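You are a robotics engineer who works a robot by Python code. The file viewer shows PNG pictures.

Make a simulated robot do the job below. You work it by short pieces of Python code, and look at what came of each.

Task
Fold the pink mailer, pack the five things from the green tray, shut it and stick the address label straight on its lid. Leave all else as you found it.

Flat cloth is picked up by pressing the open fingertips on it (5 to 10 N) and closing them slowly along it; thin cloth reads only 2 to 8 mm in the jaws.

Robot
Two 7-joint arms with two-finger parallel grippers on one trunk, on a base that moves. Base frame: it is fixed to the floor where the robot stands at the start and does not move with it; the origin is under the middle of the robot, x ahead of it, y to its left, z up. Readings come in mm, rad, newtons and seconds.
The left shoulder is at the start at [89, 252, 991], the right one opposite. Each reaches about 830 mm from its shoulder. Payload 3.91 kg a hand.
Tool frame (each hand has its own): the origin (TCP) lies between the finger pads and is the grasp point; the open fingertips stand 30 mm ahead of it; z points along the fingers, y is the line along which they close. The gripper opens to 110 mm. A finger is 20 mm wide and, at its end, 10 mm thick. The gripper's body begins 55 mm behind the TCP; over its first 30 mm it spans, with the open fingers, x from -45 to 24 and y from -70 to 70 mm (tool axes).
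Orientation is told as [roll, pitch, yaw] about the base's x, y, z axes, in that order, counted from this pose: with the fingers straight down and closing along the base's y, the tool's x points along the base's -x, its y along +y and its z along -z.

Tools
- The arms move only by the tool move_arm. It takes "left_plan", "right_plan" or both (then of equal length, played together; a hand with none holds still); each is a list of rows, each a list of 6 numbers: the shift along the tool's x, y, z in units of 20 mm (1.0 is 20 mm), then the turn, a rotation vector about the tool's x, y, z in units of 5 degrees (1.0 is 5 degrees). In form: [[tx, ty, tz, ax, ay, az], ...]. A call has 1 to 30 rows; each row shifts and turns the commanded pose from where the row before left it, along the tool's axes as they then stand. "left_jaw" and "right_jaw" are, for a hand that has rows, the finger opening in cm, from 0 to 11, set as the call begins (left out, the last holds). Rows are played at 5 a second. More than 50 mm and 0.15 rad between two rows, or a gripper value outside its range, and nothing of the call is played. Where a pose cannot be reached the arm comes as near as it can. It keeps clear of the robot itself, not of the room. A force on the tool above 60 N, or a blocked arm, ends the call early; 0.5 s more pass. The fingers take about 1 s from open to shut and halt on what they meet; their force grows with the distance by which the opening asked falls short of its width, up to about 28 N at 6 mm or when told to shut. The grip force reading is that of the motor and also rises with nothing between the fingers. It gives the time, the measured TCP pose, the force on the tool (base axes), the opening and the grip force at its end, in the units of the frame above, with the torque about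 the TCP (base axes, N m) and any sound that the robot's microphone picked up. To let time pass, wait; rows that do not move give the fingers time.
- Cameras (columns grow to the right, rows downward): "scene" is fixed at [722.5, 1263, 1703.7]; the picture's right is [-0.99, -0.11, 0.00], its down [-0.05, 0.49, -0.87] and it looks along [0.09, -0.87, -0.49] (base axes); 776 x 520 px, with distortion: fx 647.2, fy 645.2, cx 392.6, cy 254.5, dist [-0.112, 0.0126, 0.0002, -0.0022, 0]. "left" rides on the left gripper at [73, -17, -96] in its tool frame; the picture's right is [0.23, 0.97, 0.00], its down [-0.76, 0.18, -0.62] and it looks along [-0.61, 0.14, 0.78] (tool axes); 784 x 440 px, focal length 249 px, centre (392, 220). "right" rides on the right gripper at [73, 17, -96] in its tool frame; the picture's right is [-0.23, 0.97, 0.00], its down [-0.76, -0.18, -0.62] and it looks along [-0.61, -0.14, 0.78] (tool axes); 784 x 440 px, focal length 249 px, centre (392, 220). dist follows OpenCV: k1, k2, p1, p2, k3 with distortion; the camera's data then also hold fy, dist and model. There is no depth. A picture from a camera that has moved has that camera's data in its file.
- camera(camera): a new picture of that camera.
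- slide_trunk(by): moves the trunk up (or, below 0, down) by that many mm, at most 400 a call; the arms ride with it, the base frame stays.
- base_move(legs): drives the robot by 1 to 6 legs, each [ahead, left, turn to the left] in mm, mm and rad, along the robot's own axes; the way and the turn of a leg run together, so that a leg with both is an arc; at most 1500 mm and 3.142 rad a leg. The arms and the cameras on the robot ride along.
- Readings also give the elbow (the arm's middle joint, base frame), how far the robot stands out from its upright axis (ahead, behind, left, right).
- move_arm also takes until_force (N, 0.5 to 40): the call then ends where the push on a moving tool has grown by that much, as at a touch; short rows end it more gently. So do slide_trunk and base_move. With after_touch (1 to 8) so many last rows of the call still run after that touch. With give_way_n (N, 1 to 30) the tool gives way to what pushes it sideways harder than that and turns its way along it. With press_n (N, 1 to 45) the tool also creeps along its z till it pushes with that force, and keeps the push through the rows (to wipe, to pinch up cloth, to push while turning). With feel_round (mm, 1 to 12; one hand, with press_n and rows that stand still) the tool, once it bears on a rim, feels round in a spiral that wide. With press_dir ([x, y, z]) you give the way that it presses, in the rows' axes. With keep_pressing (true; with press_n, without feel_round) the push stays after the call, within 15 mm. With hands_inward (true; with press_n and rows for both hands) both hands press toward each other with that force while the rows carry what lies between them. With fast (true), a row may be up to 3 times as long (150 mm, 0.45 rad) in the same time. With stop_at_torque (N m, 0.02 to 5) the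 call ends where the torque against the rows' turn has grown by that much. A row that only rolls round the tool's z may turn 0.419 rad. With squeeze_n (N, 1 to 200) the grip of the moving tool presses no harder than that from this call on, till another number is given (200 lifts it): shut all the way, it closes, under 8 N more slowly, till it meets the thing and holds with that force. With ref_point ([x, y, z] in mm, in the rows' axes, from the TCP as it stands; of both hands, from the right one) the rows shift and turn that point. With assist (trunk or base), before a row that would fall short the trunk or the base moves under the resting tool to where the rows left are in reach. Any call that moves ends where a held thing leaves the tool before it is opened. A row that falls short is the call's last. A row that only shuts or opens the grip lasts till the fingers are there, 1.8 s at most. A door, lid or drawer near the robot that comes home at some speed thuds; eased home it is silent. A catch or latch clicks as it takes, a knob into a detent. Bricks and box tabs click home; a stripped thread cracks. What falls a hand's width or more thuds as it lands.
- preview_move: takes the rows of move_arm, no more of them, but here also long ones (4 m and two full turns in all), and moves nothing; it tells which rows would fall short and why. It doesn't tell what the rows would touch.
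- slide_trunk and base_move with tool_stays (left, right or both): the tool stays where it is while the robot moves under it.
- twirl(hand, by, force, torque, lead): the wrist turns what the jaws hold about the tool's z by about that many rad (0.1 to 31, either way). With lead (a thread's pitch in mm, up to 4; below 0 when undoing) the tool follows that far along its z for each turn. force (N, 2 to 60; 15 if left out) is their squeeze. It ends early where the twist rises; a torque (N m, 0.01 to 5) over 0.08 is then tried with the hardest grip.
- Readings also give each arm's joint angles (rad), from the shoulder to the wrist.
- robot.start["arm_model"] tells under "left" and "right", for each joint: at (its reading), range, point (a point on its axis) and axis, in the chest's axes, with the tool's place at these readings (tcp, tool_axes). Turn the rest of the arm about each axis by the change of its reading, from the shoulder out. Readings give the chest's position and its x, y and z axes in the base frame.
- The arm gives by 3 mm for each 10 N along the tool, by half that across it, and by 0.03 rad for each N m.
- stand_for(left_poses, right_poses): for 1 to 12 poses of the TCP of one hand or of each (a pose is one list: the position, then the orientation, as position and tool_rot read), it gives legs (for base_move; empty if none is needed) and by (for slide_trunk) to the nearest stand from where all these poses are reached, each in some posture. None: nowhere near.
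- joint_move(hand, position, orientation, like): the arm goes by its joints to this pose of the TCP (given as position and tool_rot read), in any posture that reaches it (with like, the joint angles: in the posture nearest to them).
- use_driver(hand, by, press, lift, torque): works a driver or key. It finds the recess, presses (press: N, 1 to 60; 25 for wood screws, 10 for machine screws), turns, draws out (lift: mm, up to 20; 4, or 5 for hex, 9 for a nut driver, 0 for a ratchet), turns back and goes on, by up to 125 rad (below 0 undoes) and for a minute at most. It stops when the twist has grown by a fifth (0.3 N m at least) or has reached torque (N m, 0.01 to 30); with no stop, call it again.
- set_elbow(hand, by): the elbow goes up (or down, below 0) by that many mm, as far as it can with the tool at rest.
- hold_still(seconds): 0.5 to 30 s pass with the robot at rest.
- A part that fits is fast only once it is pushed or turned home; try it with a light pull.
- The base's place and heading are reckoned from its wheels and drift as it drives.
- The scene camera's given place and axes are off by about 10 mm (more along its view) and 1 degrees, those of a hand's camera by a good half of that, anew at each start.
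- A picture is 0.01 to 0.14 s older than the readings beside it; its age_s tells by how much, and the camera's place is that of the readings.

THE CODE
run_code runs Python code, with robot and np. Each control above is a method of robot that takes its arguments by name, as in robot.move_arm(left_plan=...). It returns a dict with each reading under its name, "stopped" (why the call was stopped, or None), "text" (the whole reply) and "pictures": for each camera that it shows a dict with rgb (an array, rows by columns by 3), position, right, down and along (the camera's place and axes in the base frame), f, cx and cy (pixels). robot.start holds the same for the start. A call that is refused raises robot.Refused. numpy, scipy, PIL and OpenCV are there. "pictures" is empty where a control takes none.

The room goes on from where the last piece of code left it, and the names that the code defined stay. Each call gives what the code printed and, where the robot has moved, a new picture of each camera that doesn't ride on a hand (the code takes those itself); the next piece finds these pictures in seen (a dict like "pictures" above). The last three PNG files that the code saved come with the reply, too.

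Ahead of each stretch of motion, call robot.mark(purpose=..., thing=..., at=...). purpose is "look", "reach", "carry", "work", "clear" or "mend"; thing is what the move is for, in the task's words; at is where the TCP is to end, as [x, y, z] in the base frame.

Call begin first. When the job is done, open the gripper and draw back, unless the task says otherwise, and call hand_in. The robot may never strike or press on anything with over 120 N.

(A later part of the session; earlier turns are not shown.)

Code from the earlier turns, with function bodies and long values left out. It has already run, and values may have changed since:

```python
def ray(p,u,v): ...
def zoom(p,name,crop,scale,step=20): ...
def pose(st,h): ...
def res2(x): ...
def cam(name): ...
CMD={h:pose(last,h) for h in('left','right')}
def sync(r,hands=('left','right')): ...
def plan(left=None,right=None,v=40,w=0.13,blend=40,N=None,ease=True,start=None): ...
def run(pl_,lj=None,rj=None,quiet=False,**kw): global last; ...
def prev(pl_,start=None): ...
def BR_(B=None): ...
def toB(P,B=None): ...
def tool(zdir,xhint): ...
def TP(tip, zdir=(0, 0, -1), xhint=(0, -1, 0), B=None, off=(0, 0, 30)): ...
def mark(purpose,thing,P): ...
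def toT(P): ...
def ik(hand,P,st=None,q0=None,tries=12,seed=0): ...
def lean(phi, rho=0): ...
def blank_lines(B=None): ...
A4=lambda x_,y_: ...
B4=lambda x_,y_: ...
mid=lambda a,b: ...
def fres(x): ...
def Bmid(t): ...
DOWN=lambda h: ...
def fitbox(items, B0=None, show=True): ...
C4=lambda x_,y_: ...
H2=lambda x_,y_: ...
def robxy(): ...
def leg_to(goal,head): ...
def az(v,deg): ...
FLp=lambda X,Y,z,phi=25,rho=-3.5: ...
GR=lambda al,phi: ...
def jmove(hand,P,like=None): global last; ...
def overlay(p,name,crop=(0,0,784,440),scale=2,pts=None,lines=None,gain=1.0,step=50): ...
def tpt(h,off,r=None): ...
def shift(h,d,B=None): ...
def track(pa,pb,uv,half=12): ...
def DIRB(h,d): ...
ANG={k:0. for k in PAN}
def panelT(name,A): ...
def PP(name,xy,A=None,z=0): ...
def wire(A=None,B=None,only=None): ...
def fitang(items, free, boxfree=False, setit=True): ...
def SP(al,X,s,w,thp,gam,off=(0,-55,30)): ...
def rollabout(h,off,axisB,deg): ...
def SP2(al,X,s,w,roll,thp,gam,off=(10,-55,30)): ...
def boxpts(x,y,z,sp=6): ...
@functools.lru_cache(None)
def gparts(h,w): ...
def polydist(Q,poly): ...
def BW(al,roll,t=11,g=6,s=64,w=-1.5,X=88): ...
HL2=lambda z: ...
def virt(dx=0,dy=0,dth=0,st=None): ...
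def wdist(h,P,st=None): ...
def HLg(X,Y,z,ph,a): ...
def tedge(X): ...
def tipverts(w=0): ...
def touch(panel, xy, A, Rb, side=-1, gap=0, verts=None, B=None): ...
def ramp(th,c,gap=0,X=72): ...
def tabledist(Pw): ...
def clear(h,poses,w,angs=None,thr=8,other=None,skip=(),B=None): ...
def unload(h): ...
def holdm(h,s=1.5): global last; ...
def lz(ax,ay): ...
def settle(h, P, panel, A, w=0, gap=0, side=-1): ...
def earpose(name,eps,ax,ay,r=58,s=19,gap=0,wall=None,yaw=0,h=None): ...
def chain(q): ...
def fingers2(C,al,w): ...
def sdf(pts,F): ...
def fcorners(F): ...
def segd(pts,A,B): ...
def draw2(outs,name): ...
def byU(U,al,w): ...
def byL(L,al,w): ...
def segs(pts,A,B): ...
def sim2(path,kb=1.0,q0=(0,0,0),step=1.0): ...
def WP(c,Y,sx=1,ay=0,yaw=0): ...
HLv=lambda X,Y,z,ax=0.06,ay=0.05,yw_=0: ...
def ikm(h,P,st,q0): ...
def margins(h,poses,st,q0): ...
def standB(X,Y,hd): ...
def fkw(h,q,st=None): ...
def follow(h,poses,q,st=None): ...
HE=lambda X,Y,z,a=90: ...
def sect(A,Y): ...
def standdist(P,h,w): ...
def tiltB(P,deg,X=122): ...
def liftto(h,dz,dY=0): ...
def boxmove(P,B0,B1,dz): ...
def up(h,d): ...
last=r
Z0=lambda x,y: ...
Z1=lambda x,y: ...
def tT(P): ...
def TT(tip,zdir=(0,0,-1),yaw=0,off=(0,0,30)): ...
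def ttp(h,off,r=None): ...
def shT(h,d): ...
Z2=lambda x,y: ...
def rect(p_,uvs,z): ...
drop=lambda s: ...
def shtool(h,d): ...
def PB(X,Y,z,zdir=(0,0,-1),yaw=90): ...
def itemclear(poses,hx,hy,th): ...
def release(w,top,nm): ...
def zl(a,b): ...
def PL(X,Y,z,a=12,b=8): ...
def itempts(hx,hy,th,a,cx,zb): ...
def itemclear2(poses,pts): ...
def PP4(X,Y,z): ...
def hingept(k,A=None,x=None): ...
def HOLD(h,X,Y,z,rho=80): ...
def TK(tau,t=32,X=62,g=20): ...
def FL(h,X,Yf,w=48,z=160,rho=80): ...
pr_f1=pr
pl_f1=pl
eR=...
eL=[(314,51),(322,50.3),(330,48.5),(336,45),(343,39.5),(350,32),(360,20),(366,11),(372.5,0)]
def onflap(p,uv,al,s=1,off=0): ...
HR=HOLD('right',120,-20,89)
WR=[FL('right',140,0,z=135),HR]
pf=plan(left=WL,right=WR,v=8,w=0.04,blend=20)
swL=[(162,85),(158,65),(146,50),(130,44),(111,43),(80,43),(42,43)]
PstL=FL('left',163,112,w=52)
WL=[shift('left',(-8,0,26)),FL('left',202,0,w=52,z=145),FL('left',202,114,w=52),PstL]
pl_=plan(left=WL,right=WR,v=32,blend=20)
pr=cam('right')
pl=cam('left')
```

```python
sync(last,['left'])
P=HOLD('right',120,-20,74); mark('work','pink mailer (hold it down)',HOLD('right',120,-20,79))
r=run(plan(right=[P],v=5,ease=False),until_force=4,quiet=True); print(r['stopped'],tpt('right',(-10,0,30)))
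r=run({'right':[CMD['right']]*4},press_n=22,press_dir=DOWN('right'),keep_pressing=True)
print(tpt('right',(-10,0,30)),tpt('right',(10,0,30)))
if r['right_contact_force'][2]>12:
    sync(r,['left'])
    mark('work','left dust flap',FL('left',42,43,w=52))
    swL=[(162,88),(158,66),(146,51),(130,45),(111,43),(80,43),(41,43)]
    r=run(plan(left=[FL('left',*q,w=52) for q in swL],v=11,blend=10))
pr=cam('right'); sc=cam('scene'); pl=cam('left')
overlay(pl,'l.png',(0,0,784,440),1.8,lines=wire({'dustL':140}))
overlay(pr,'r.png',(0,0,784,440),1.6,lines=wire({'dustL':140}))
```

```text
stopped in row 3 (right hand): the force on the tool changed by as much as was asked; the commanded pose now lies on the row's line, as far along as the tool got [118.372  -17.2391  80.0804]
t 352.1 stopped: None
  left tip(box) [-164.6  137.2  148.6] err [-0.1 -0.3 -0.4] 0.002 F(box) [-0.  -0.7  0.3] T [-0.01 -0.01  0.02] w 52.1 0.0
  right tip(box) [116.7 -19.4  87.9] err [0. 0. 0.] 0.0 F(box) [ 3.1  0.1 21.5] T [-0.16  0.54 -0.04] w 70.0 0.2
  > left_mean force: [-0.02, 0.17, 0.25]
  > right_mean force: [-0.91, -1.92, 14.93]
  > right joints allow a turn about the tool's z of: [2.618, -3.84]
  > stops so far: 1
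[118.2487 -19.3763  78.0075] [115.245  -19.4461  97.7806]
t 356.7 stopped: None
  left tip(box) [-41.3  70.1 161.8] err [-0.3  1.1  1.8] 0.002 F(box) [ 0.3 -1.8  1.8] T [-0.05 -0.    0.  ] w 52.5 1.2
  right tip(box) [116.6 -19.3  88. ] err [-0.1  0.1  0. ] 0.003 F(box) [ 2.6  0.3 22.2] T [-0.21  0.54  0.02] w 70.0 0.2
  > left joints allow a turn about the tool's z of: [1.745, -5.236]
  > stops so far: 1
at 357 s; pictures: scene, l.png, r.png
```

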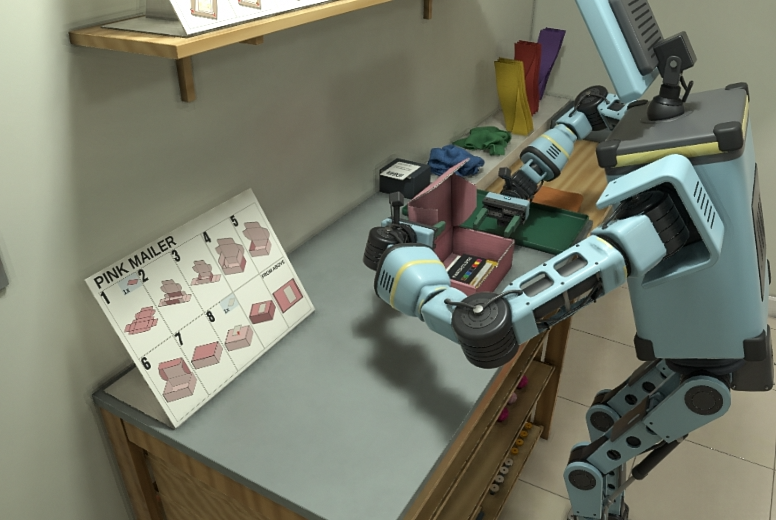

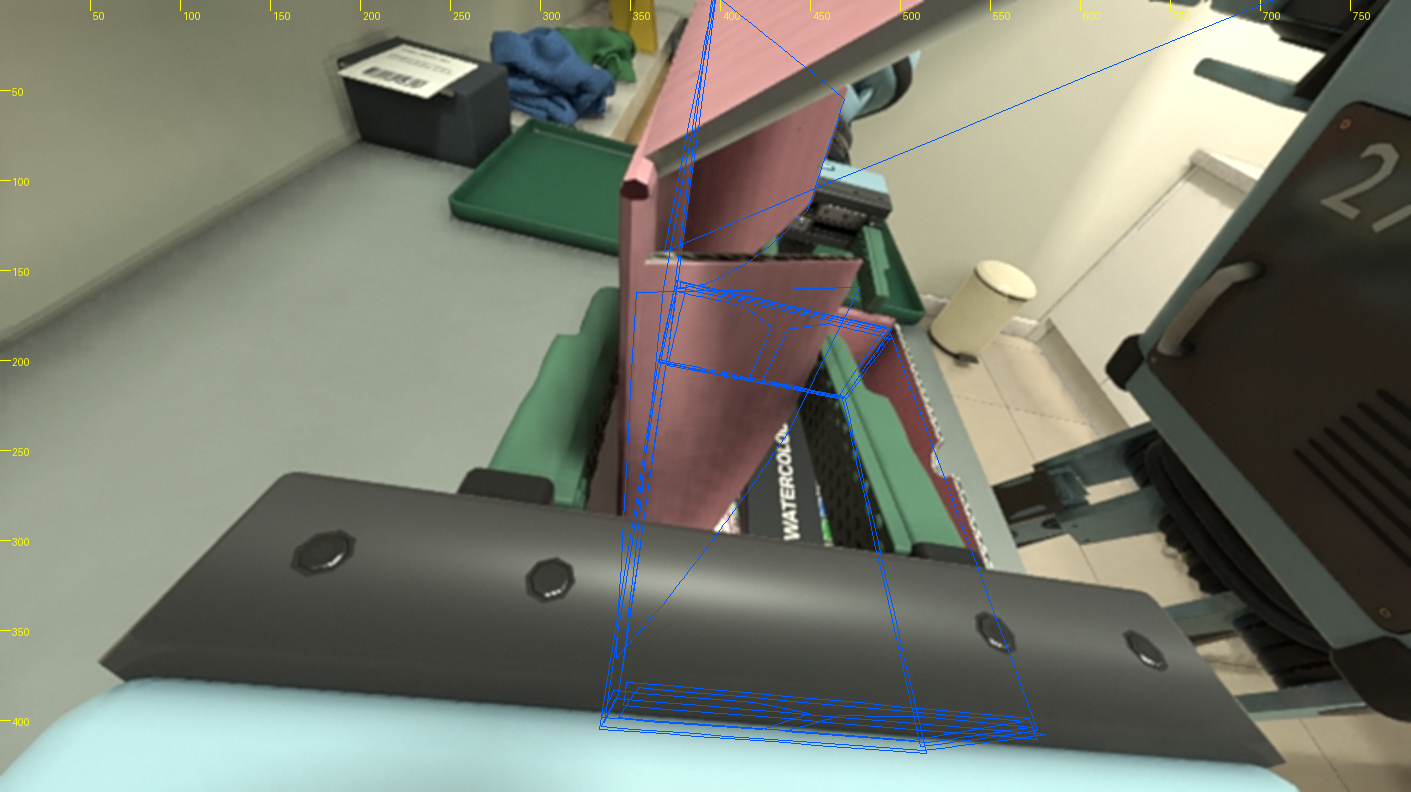

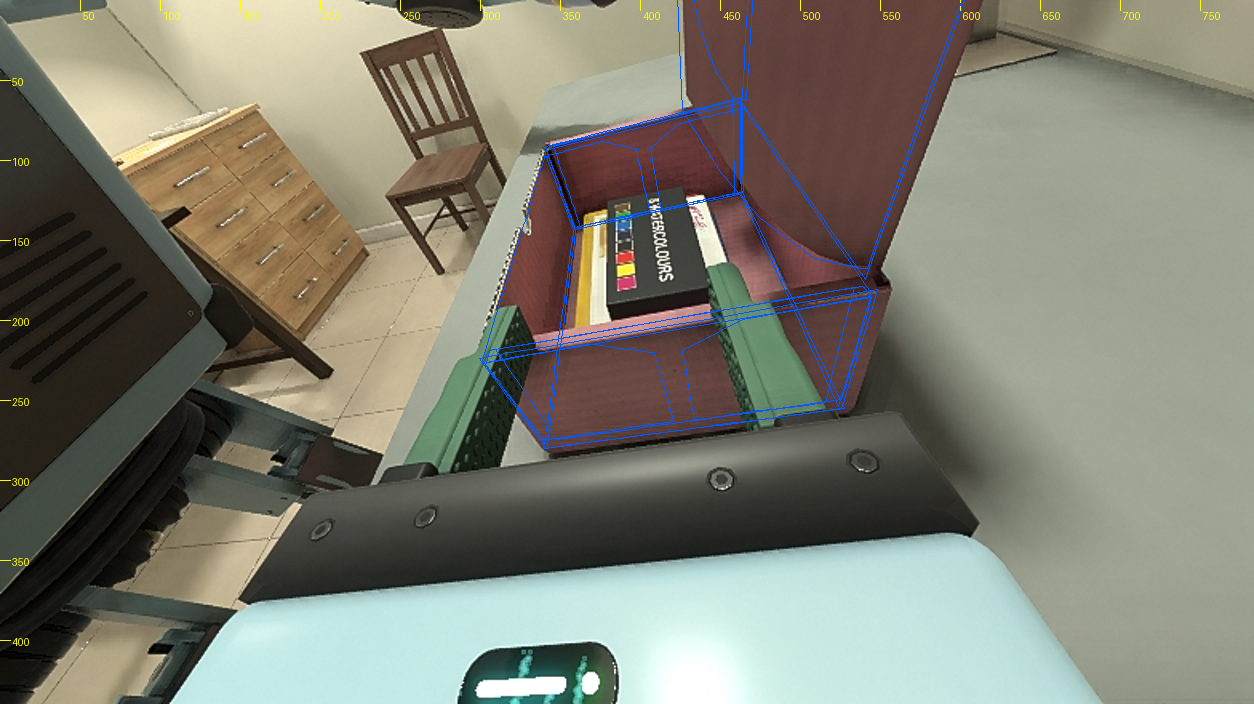

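```python
Pp=FL('left',41,68,w=15); mark('work','left dust flap',Pp)
r=run({'left':plan(left=[Pp],v=4,ease=False)['left']+[Pp]*12},lj=15)
Pw=FL('left',130,39.5); mark('clear','left dust flap',Pw)
r=run(plan(left=[FL('left',47,39.5),Pw],v=14,blend=6),lj=48)
pr=cam('right'); sc=cam('scene'); pl=cam('left'); pl_f2=pl; pr_f2=pr
ANG.update(dustL=90)
overlay(pl,'l.png',(230,0,630,320),3.2,lines=wire(only=['dustL','lid','stripL','inL','tuck']))
overlay(sc,'s.png',(380,130,540,330),5,lines=wire(only=['dustR','dustL','lid','tuck']))
zoom(pr,'z1.png',(380,0,500,100),9,step=10)
```

```text
t 360.2 stopped: None
  left tip(box) [-40.8  77.7 161.2] err [0.2 2.2 1. ] 0.007 F(box) [0.2 0.8 0. ] T [-0.02 -0.02 -0.04] w 13.1 0.7
  right tip(box) [118.1 -17.8  86.5] err [ 1.4  1.6 -1.5] 0.004 F(box) [ 4.   0.9 22.4] T [-0.17  0.58 -0.05] w 70.0 0.0
  > left_mean force: [-0.21, -0.23, 0.22]
  > right_mean force: [-1.28, -4.29, 21.72]
  > left joints allow a turn about the tool's z of: [1.745, -5.236]
  > stops so far: 1
t 362.4 stopped: None
  left tip(box) [-129.6   66.1  159.5] err [ 0.4  2.6 -0.6] 0.007 F(box) [ 0.2 -0.1 -0.1] T [ 0.02 -0.    0.  ] w 47.4 0.0
  right tip(box) [117.9 -17.8  86.4] err [ 1.2  1.5 -1.5] 0.004 F(box) [ 3.5  1.3 21.7] T [-0.2   0.56 -0.05] w 70.0 0.0
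  > left joints allow a turn about the tool's z of: [1.745, -5.236]
  > stops so far: 1
at 362 s; pictures: scene, l.png, s.png, z1.png
```

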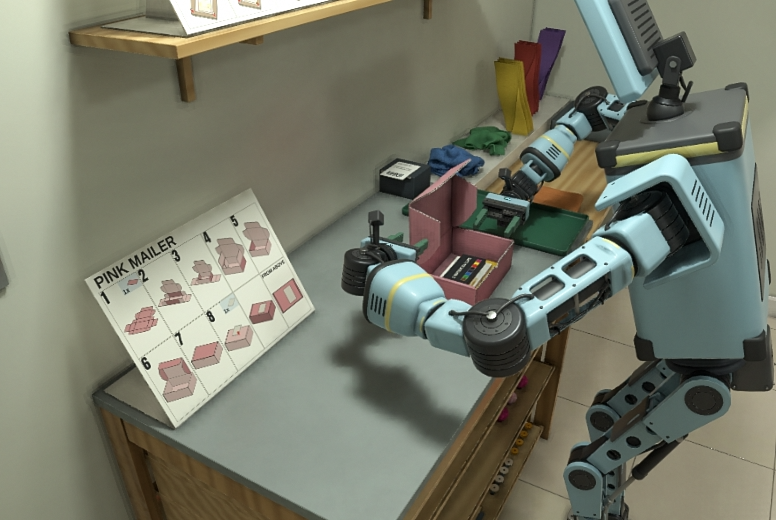

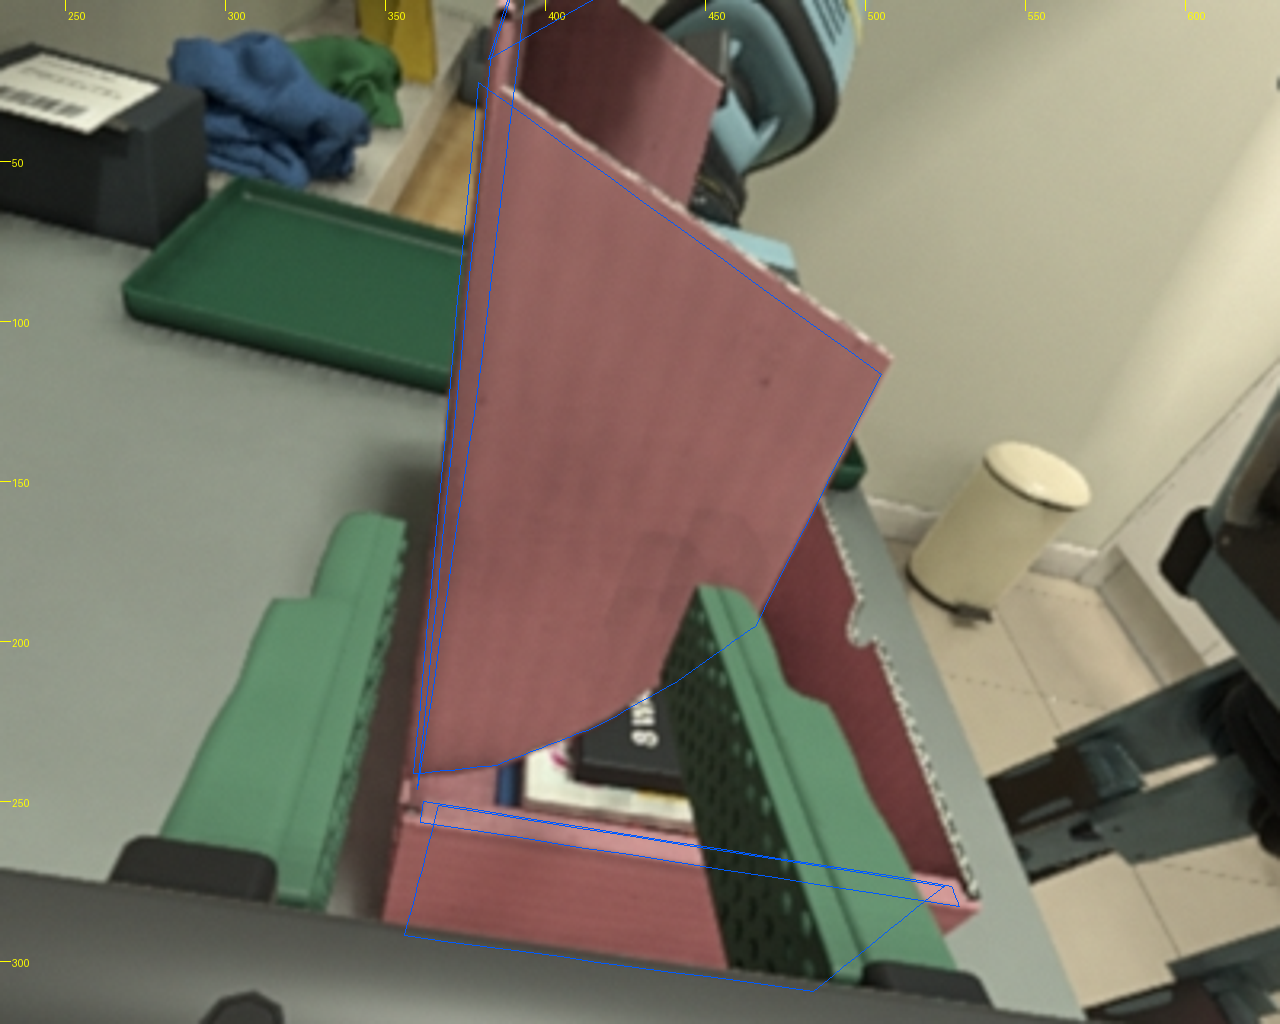

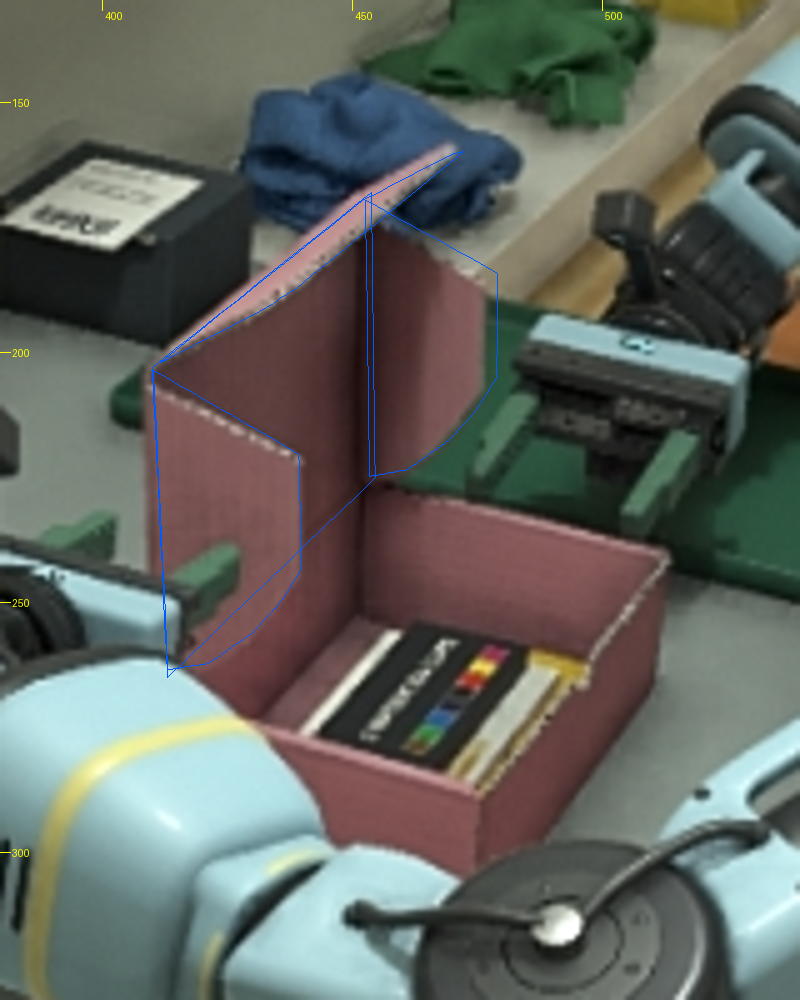

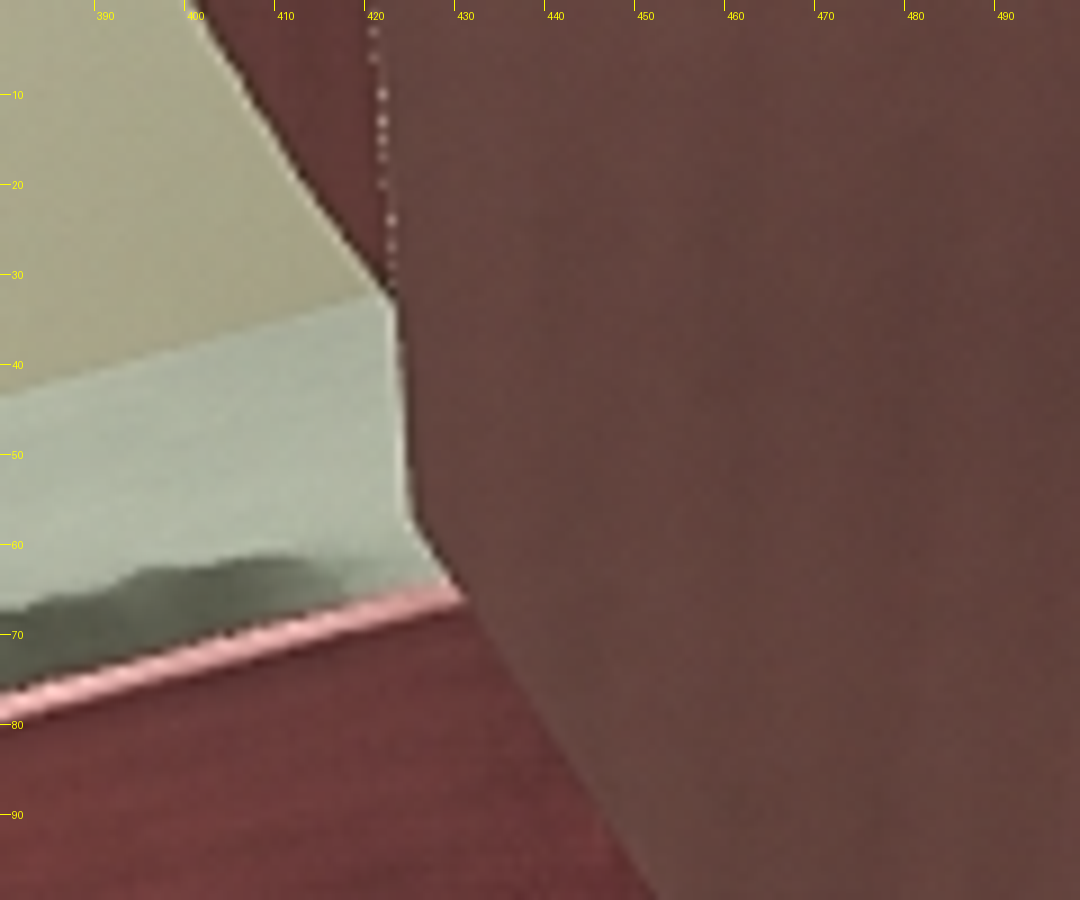

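```python
for al in (85,90,95):
    print(al,'L',[onflap(pl_f2,q,al,s=-1,off=1.5).round(1).tolist() for q in [(508,113),(386.9,29),(360.6,241)]],
      'R',[onflap(pr_f1,q,al,off=1.5).round(1).tolist() for q in [(284.3,122.5),(397,50.5),(422,241)]])
# lid corner (crease end) from both cameras
def onX(p,uv,X):
    o,v=ray(p,*uv); o=toB(o); v=BR_().T@v; return o+v*(X-o[0])/v[0]
print(onX(pr_f1,(396.5,30),111), onX(pl_f2,(388,4),-111))
print(onX(pr_f1,(421,251),111), onX(pl_f2,(357.5,252),-111))
overlay(pr_f2,'r.png',(250,40,650,300),3.5,lines=wire(only=['dustR','lid','stripR','front','back','outR']))
```

```text
85 L [[57.5, 208.2], [-5.9, 225.6], [2.2, 83.1]] R [[57.6, 208.5], [-7.6, 225.8], [-0.5, 77.7]]
90 L [[59.7, 206.5], [-6.0, 225.7], [2.1, 82.9]] R [[59.8, 206.5], [-7.7, 225.9], [-0.6, 77.8]]
95 L [[62.6, 204.7], [-6.1, 225.8], [2.0, 82.6]] R [[62.7, 204.3], [-7.9, 226.1], [-0.7, 77.8]]
[111.      90.543  233.5377] [-111.       88.6425  233.3991]
[111.      79.2324  62.981 ] [-111.       80.0035   67.2331]
at 362 s; pictures: r.png
```

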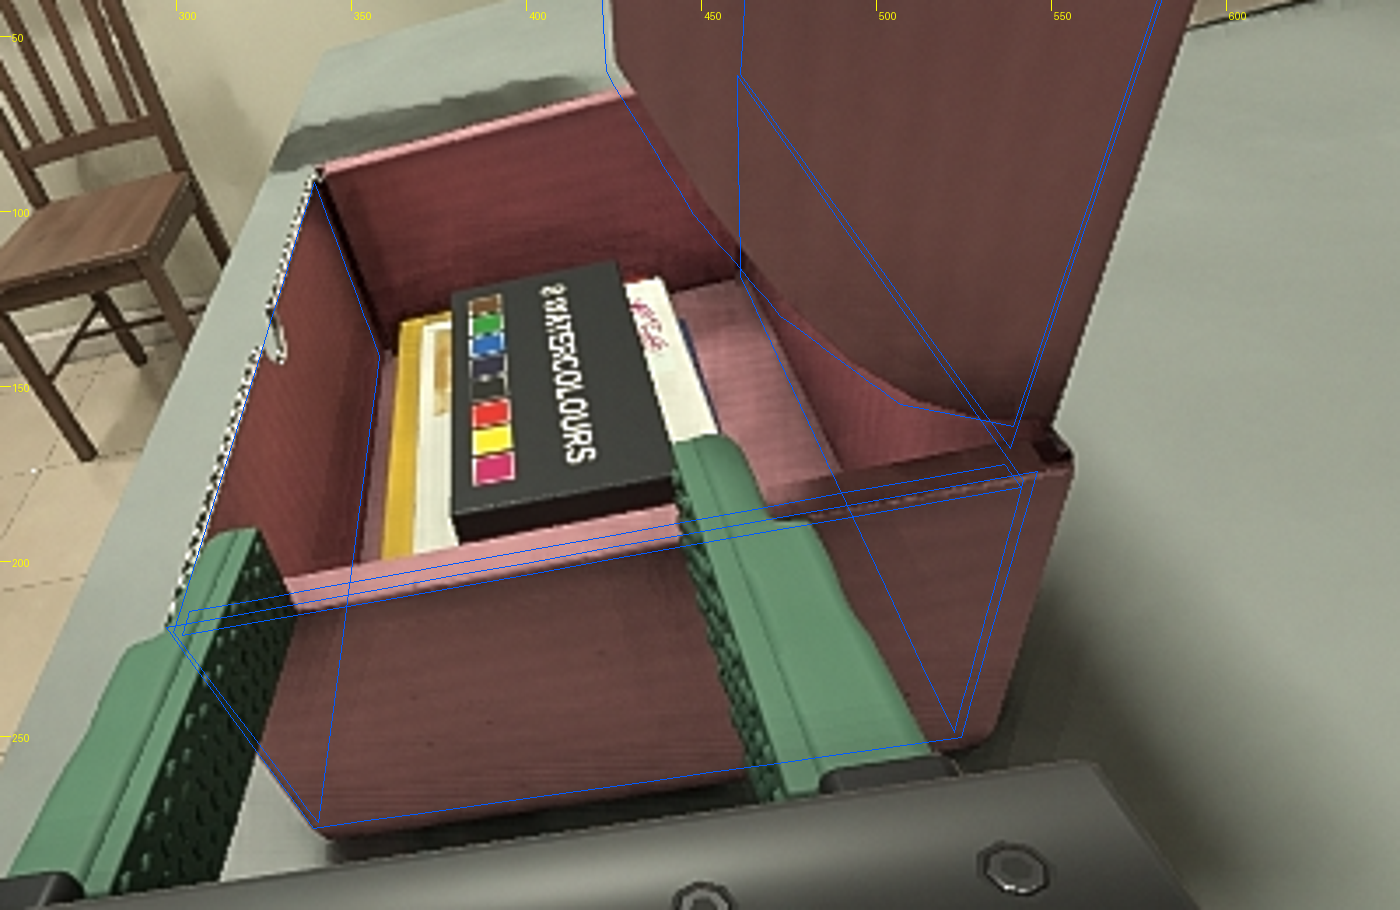

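```python
Hh=np.array([81.5,79.]); LL=154.5; WF=55
def chain(ph,ta):
    p,q=np.radians(ph),np.radians(ph-ta); C=Hh+LL*np.array([-np.cos(p),np.sin(p)])
    return C,np.array([-np.cos(q),np.sin(q)]),np.array([np.sin(q),np.cos(q)]),np.array([np.sin(p),np.cos(p)])
def lam(ph): return float(8+np.logaddexp(0,(45-ph)/4)*4)
def FK(ph,ta,X=0,up=0,t=42,l=None):
    C,u,nt,nl=chain(ph,ta); l=lam(ph) if l is None else l
    o=8 if ta-ph<l else 0
    P=C+(t+o)*u+(1.5+up)*nt
    return TP((X,*P),lean(l),(1,0,0),off=(0,WF/2+o,30))
tab=[(93,57),(85,63),(75,72),(65,84),(55,96),(45,105),(35,108),(26,108),(21,107)]
phs=np.arange(93,20,-2.); tas=np.interp(phs,[p for p,t in tab][::-1],[t for p,t in tab][::-1])
for ph,ta in tab:
    P=FK(ph,ta); C,u,nt,nl=chain(ph,ta); Rr=toB(P[0]+P[1]@np.array([0,-WF/2,30]))[1:]; Oc=toB(P[0]+P[1]@np.array([0,WF/2+10,30]))[1:]
    print(ph,ta,round(lam(ph)),'gap',round((Rr-C)@nl-1.5,1),'outer',Oc.round(0),'tucktip',(C+70*u+1.5*nt).round(1),wdist('left',P))
P0=FK(93,57,up=10)
WL=[TP((-150,64,235),lean(0,62),(0.5,0,0.85)),TP((-70,80,300),lean(6,25),(1,0,0.3)),FK(93,57,up=32),P0]
pl_=plan(left=WL,v=36,blend=25); strokeP=[FK(p,t) for p,t in zip(phs,tas)]
prev({'left':pl_['left']+strokeP[::3]})
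print(np.round(follow('left',pl_['left']+strokeP[::3],np.array(last['left_joint angles']))[::3],2))
clear('left',plan(left=WL,v=8,w=0.04,blend=25)['left'],53,thr=12,other=('right',pose(last,'right'),70))
clear('left',strokeP,53,angs=[{'lid':90-p,'tuck':t} for p,t in zip(phs,tas)],thr=8,other=('right',pose(last,'right'),70))
clear('right',[pose(last,'right')]*len(phs),70,angs=[{'lid':90-p,'tuck':t} for p,t in zip(np.linspace(93,-3,len(phs)),tas)],thr=8)
```

```text
93 57 8 gap 19.2 outer [ 48. 264.] tucktip [ 33.8 275.6] 508
85 63 8 gap 17.5 outer [ 20. 253.] tucktip [  3.7 260.5] 480
75 72 8 gap 13.9 outer [-10. 232.] tucktip [-28.3 233.4] 447
65 84 8 gap 9.5 outer [-34. 205.] tucktip [-50.5 197.7] 419
55 96 8 gap 5.7 outer [-50. 178.] tucktip [-60.9 160.8] 398
45 105 11 gap 3.0 outer [-60. 151.] tucktip [-64.  128.4] 376
35 108 18 gap 2.2 outer [-68. 125.] tucktip [-67.  101.1] 341
26 108 27 gap 2.0 outer [-74. 101.] tucktip [-68.6  77.6] 308
21 107 32 gap 1.8 outer [-76.  87.] tucktip [-69.1  64.6] 293
26 rows: every row is in reach
[[ 1.28  1.02 -0.95  1.52 -0.59  1.2  -1.44]
 [ 1.63  1.03 -1.03  1.61 -0.9   1.32 -1.03]
 [ 1.91  0.85 -1.15  1.64 -1.19  1.47 -0.71]
 [ 2.12  0.57 -1.3   1.54 -1.38  1.67 -0.54]
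 [ 2.18  0.37 -1.42  1.47 -1.49  1.77 -0.45]
 [ 2.14  0.44 -1.43  1.71 -1.48  1.74 -0.29]
 [ 2.08  0.5  -1.46  1.93 -1.52  1.68 -0.13]
 [ 2.01  0.53 -1.52  2.08 -1.65  1.62 -0.01]
 [ 1.96  0.52 -1.64  2.32 -2.03  1.62  0.24]]
   left f+tip/tuck 5.3 [16-40] | n 41
   left f+tip/tuck 0.0 [0-36]; f-tip/lid 4.2 [18-36] | n 37
   right f+tip/ebR 7.4 [0-36]; f+tip/outR 0.0 [0-36]; f+tip/stripR 0.0 [0-36]; f+tip/inR 3.9 [0-36]; f-tip/efR 5.5 [0-36]; f-tip/outR 0.0 [0-36]; f-tip/stripR 0.0 [0-36]; f-tip/inR 3.9 [0-36]; f+tip/dustR 5.9 [5-32]; f-tip/dustR 6.0 [20-33]; f+tip/lid 5.4 [25-34]; f-tip/lid 5.5 [31-34] | n 37
at 362 s; pictures: scene
```

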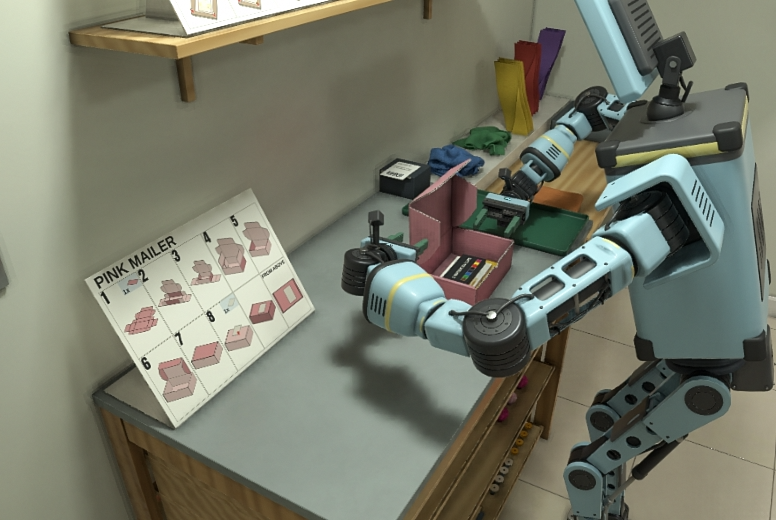

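```python
WL=[TP((-155,66,245),lean(0,62),(0.5,0,0.85)),TP((-75,88,312),lean(6,25),(1,0,0.3)),FK(93,57,up=32),P0]
clear('left',plan(left=WL,v=8,w=0.04,blend=25)['left'],53,thr=12,other=('right',pose(last,'right'),70))
sync(last,['left'])
mark('reach','mailer lid',FK(93,57))
r=run(plan(left=WL,v=36,blend=25),lj=53)
pl=cam('left'); sc=cam('scene'); ANG['lid']=-3
overlay(pl,'l.png',(0,0,784,440),1.8,lines=wire())
overlay(sc,'s.png',(360,90,560,330),4,lines=wire(only=['dustR','dustL','lid','tuck']))
```

```text
left f+tip/tuck 11.2 [41-41] | n 42
t 365.5 stopped: None
  left tip(box) [ -1.5  89.9 278.3] err [-1.5 -0.9  1.4] 0.007 F(box) [-0.9 -0.2 -0.3] T [-0.04 -0.01 -0.03] w 52.6 0.0
  right tip(box) [117.9 -17.8  86.4] err [ 1.2  1.5 -1.5] 0.004 F(box) [ 3.1  0.1 22.7] T [-0.18  0.59 -0.07] w 70.0 0.2
  > left joints allow a turn about the tool's z of: [2.443, -3.491]
  > stops so far: 1
at 365 s; pictures: scene, l.png, s.png
```

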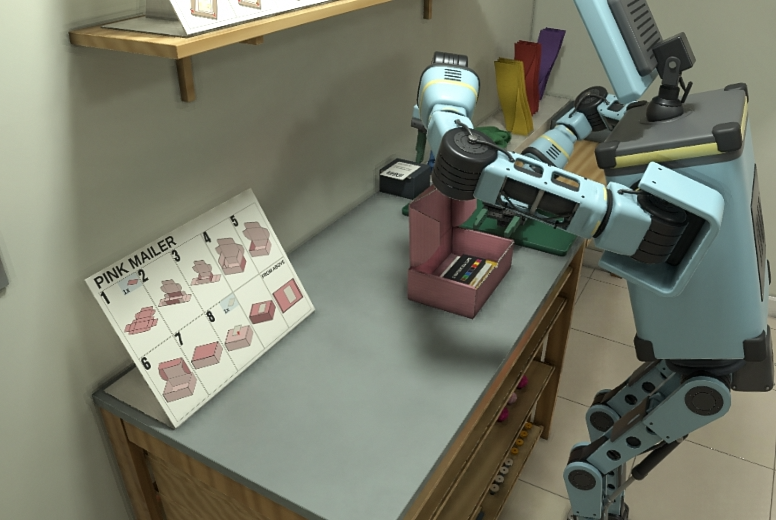

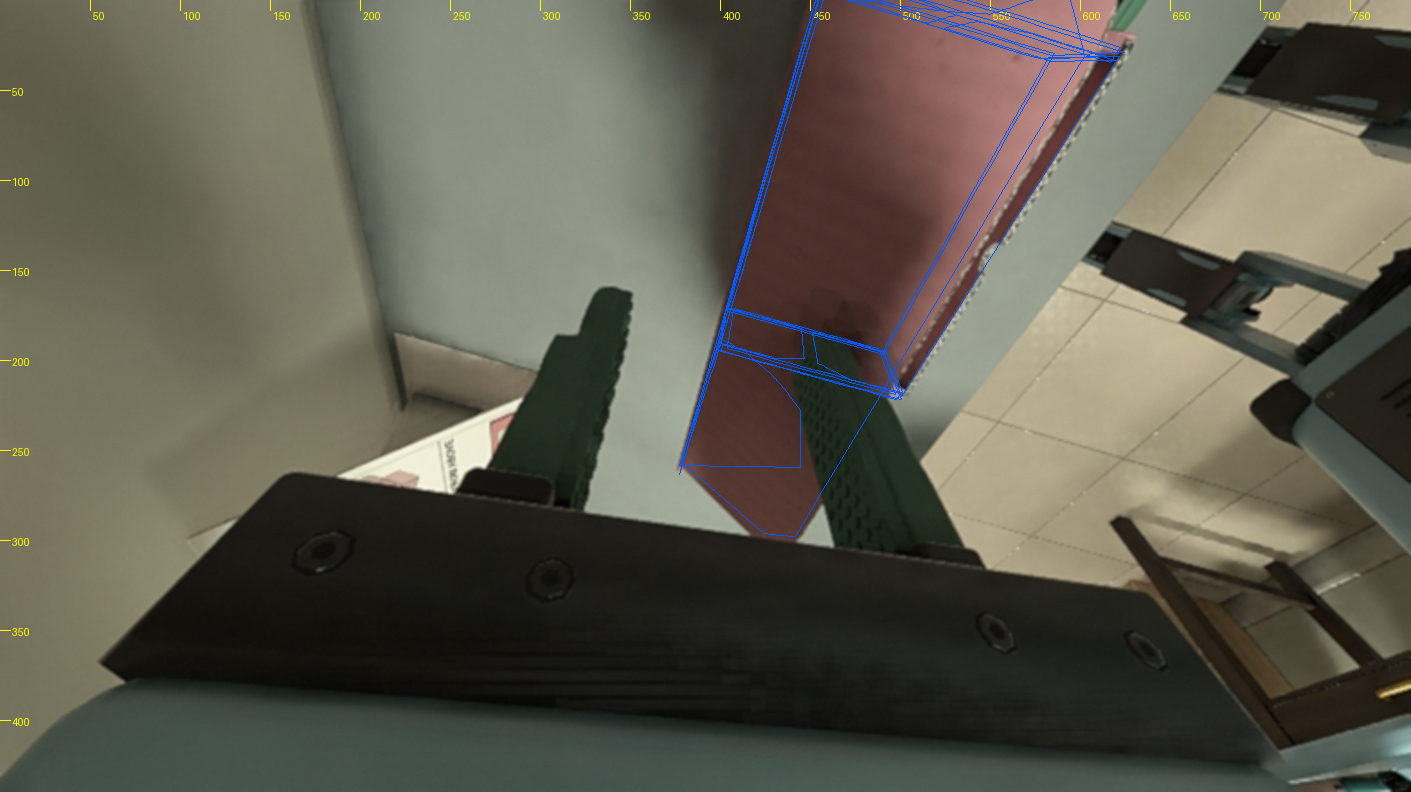

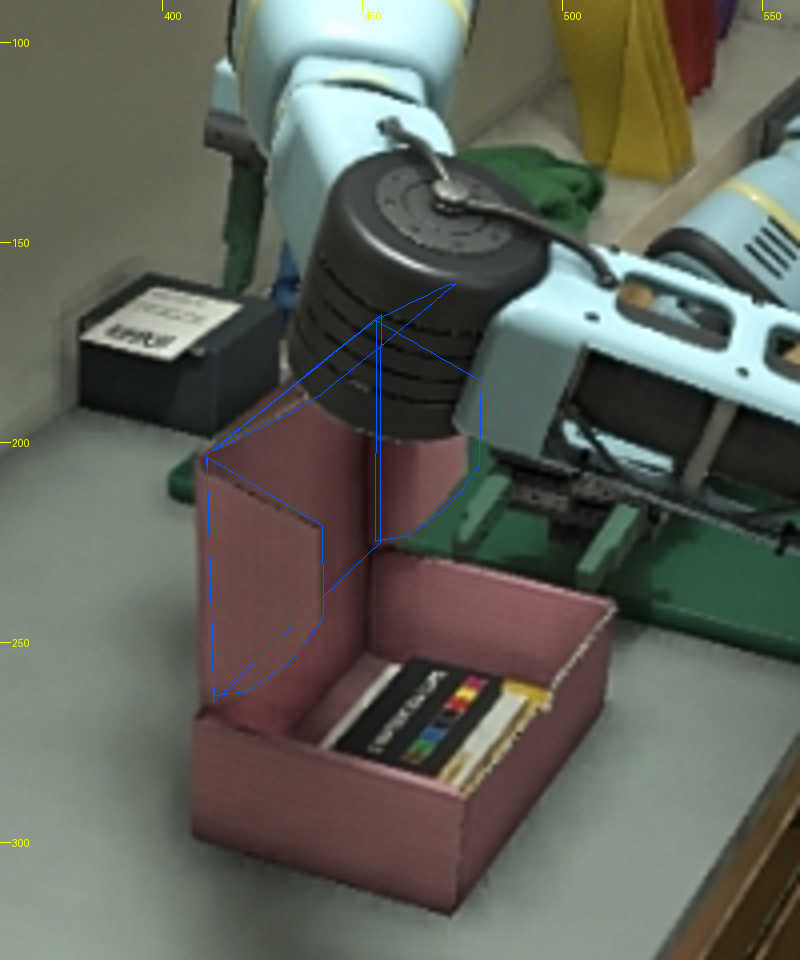

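```python
tauof=lambda p: float(np.interp(p,[p for p,t in tab][::-1],[t for p,t in tab][::-1]))
ph1=[93,91,88,84,80,76,72,68,64,60,56,53,51]
mark('work','mailer lid',FK(51,tauof(51)))
r=run({'left':[FK(93,57,up=4)]+[FK(p,tauof(p)) for p in ph1]})
pl=cam('left'); sc=cam('scene'); pr=cam('right'); A={'lid':39,'tuck':tauof(51)}
overlay(pl,'l.png',(0,0,784,440),1.6,lines=wire(A,only=['lid','tuck','front']))
overlay(pr,'r.png',(200,0,650,300),3,lines=wire(A,only=['lid','tuck','dustR']))
overlay(sc,'s.png',(380,150,540,330),5,lines=wire(A,only=['dustL','lid','tuck']))
```

```text
t 368.7 stopped: None
  left tip(box) [ -1.3 -18.5 174.5] err [-1.3 -0.9  1.8] 0.005 F(box) [-0.3 -1.7  3.1] T [-0.14  0.06 -0.03] w 52.8 0.3
  right tip(box) [117.8 -17.8  86.4] err [ 1.1  1.5 -1.5] 0.004 F(box) [ 3.8  1.3 22.6] T [-0.19  0.58 -0.07] w 70.0 0.1
  > left joints allow a turn about the tool's z of: [2.793, -2.967]
  > stops so far: 1
at 369 s; pictures: scene, l.png, r.png, s.png
```

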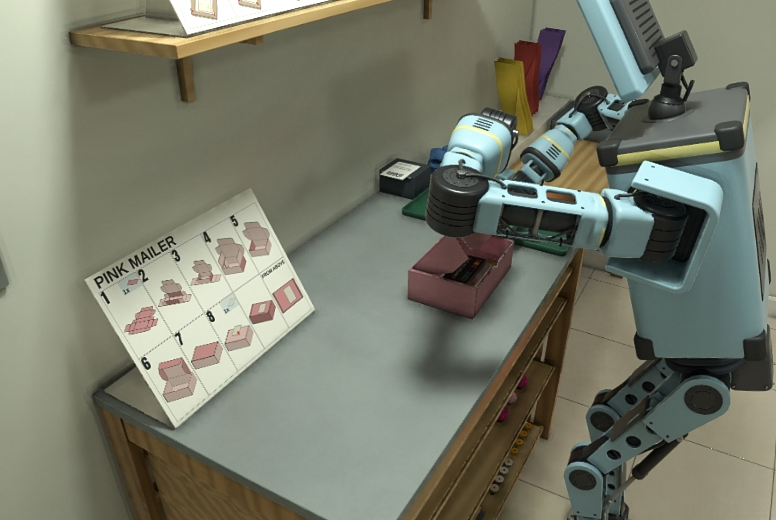

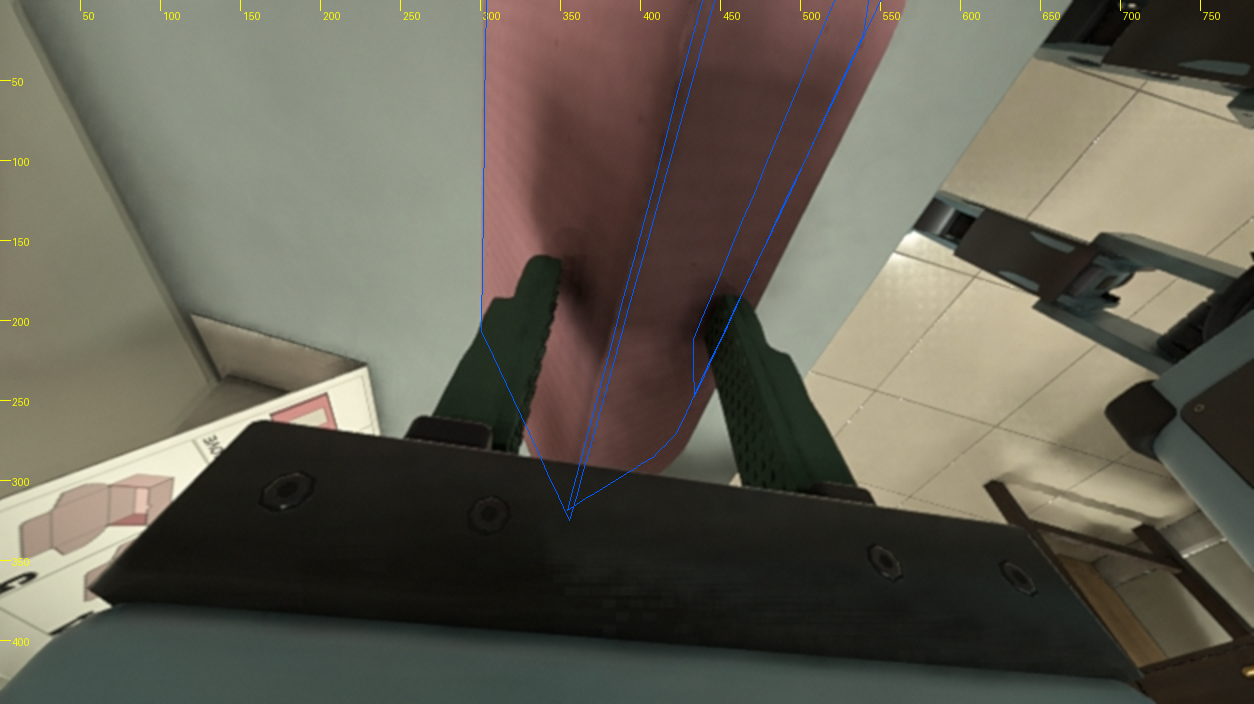

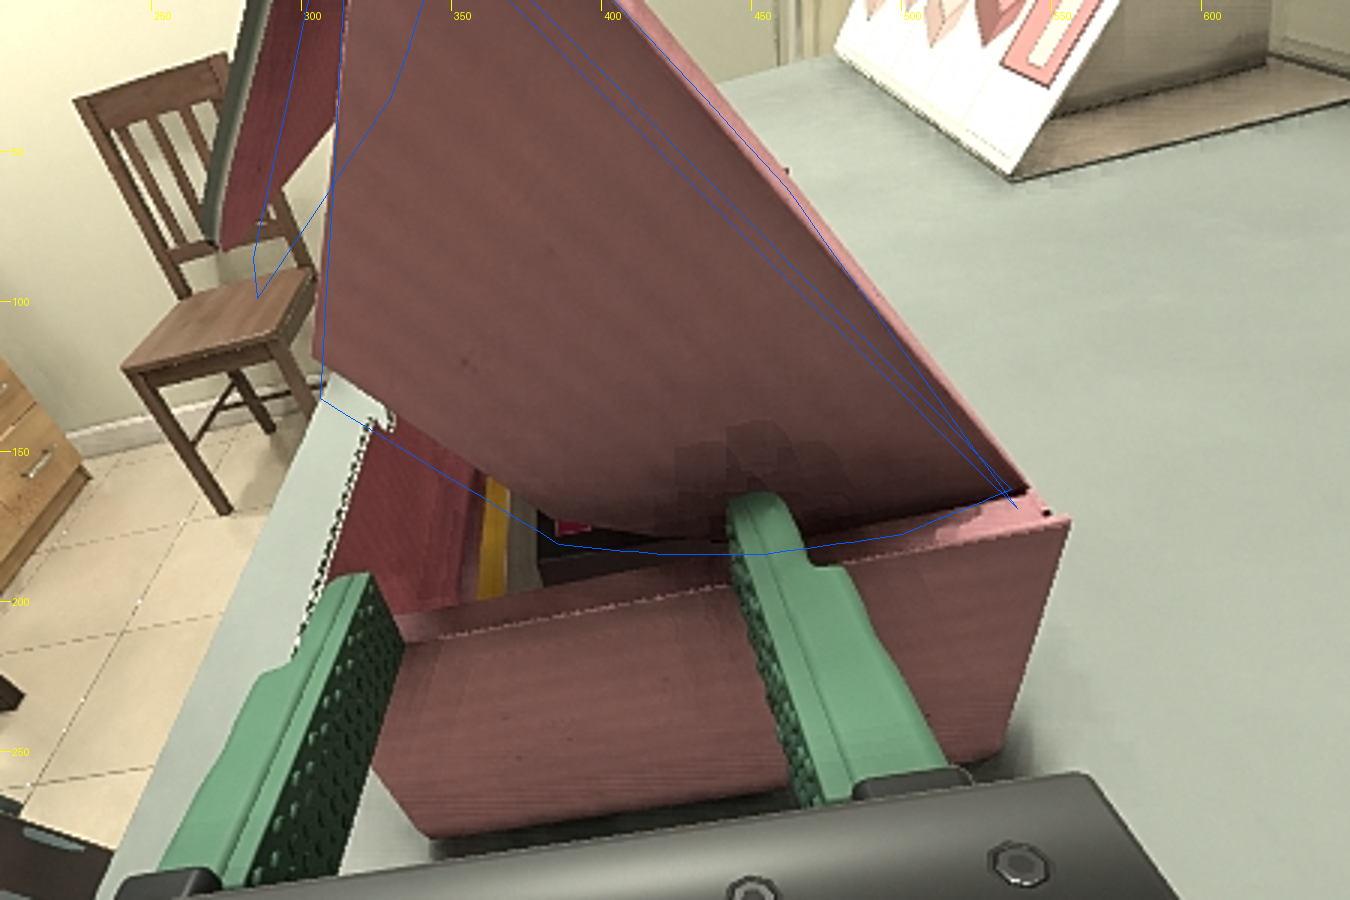

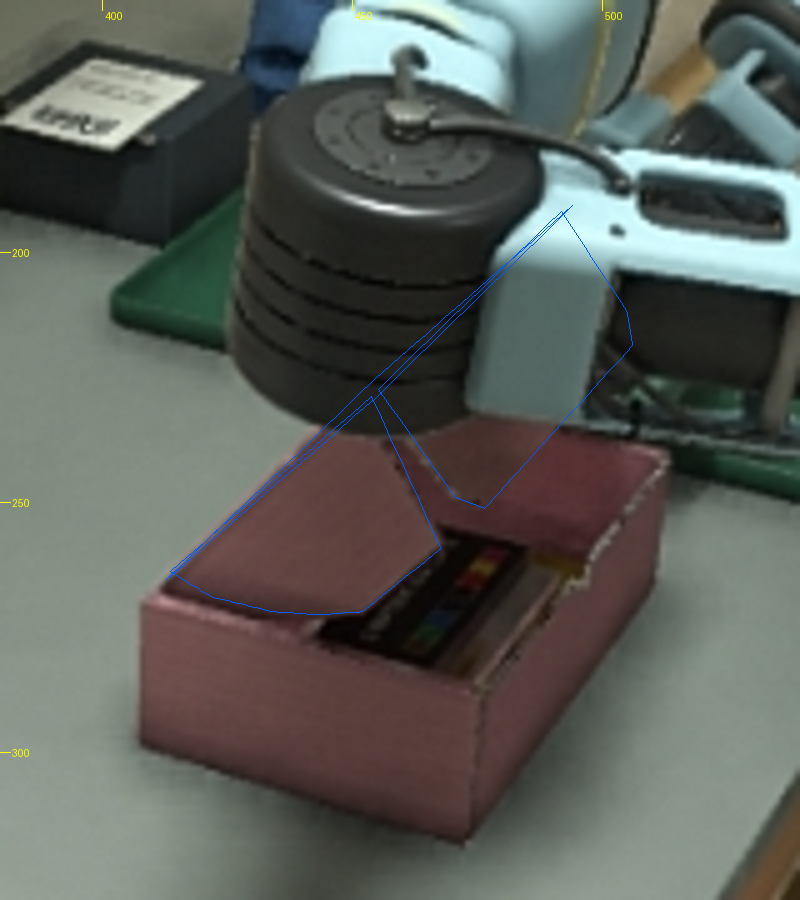

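```python
zoom(pr,'z1.png',(240,0,440,130),6,step=10)
def dirang(a,b): d=b-a; return np.degrees(np.arctan2(d[2],-d[1]))
a=onX(pr,(542,162),111); b=onX(pr,(414,0),111); print('lid',a.round(1),b.round(1),dirang(a,b))
a=onX(pr,(279,0),102.5); b=onX(pr,(266.5,76),101); print('tuck',a.round(1),b.round(1),dirang(a,b))
print(chain(51,tauof(51))[0], tpt('left',(0,WF/2,30)))
```

```text
lid [111.   80.3  80.1] [111.   15.8 170.2] 54.41052351015455
tuck [102.5 -36.8 181.1] [101.  -58.3 157.1] -48.285902902202764
[-15.73   199.0691] [ -1.3305 -45.7092 170.4501]
at 369 s; pictures: z1.png
```

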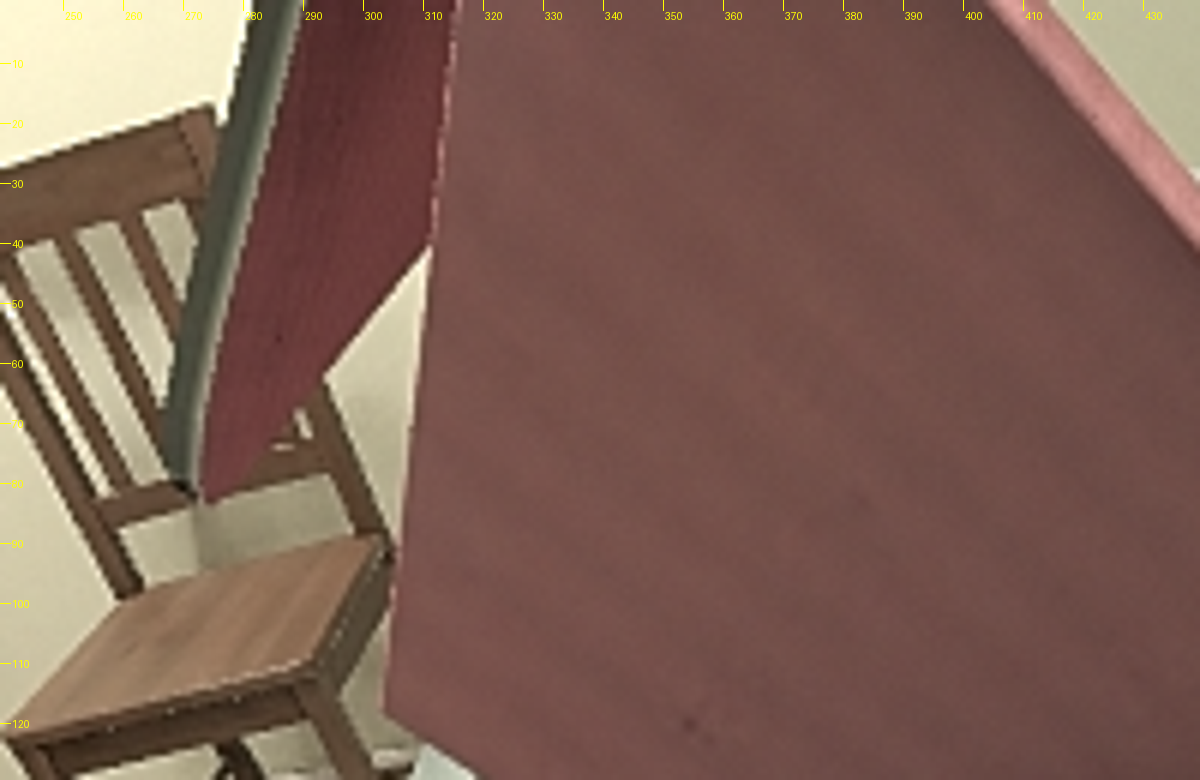

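```python
ph2=[48.5,45,41,37,33,30,28]
mark('work','mailer lid',FK(28,108))
r=run({'left':[FK(p,tauof(p)) for p in ph2]},until_force=12)
pl=cam('left'); sc=cam('scene'); pr=cam('right'); A={'lid':61,'tuck':108}
overlay(pl,'l.png',(0,0,784,440),1.6,lines=wire(A,only=['lid','tuck','front']))
zoom(pr,'r.png',(230,0,580,280),4)
zoom(sc,'s.png',(380,170,540,330),5)
```

```text
t 371.5 stopped: None
  left tip(box) [ -0.5 -39.9 125.1] err [-0.4 -0.9  3.1] 0.009 F(box) [-1.4 -3.1  2.5] T [-0.03  0.1  -0.03] w 53.6 3.1
  right tip(box) [117.8 -17.8  86.4] err [ 1.1  1.5 -1.5] 0.004 F(box) [ 4.1  2.  22.6] T [-0.21  0.6  -0.02] w 70.0 0.1
  > left joints allow a turn about the tool's z of: [3.316, -2.967]
  > stops so far: 1
at 371 s; pictures: scene, l.png, r.png, s.png
```

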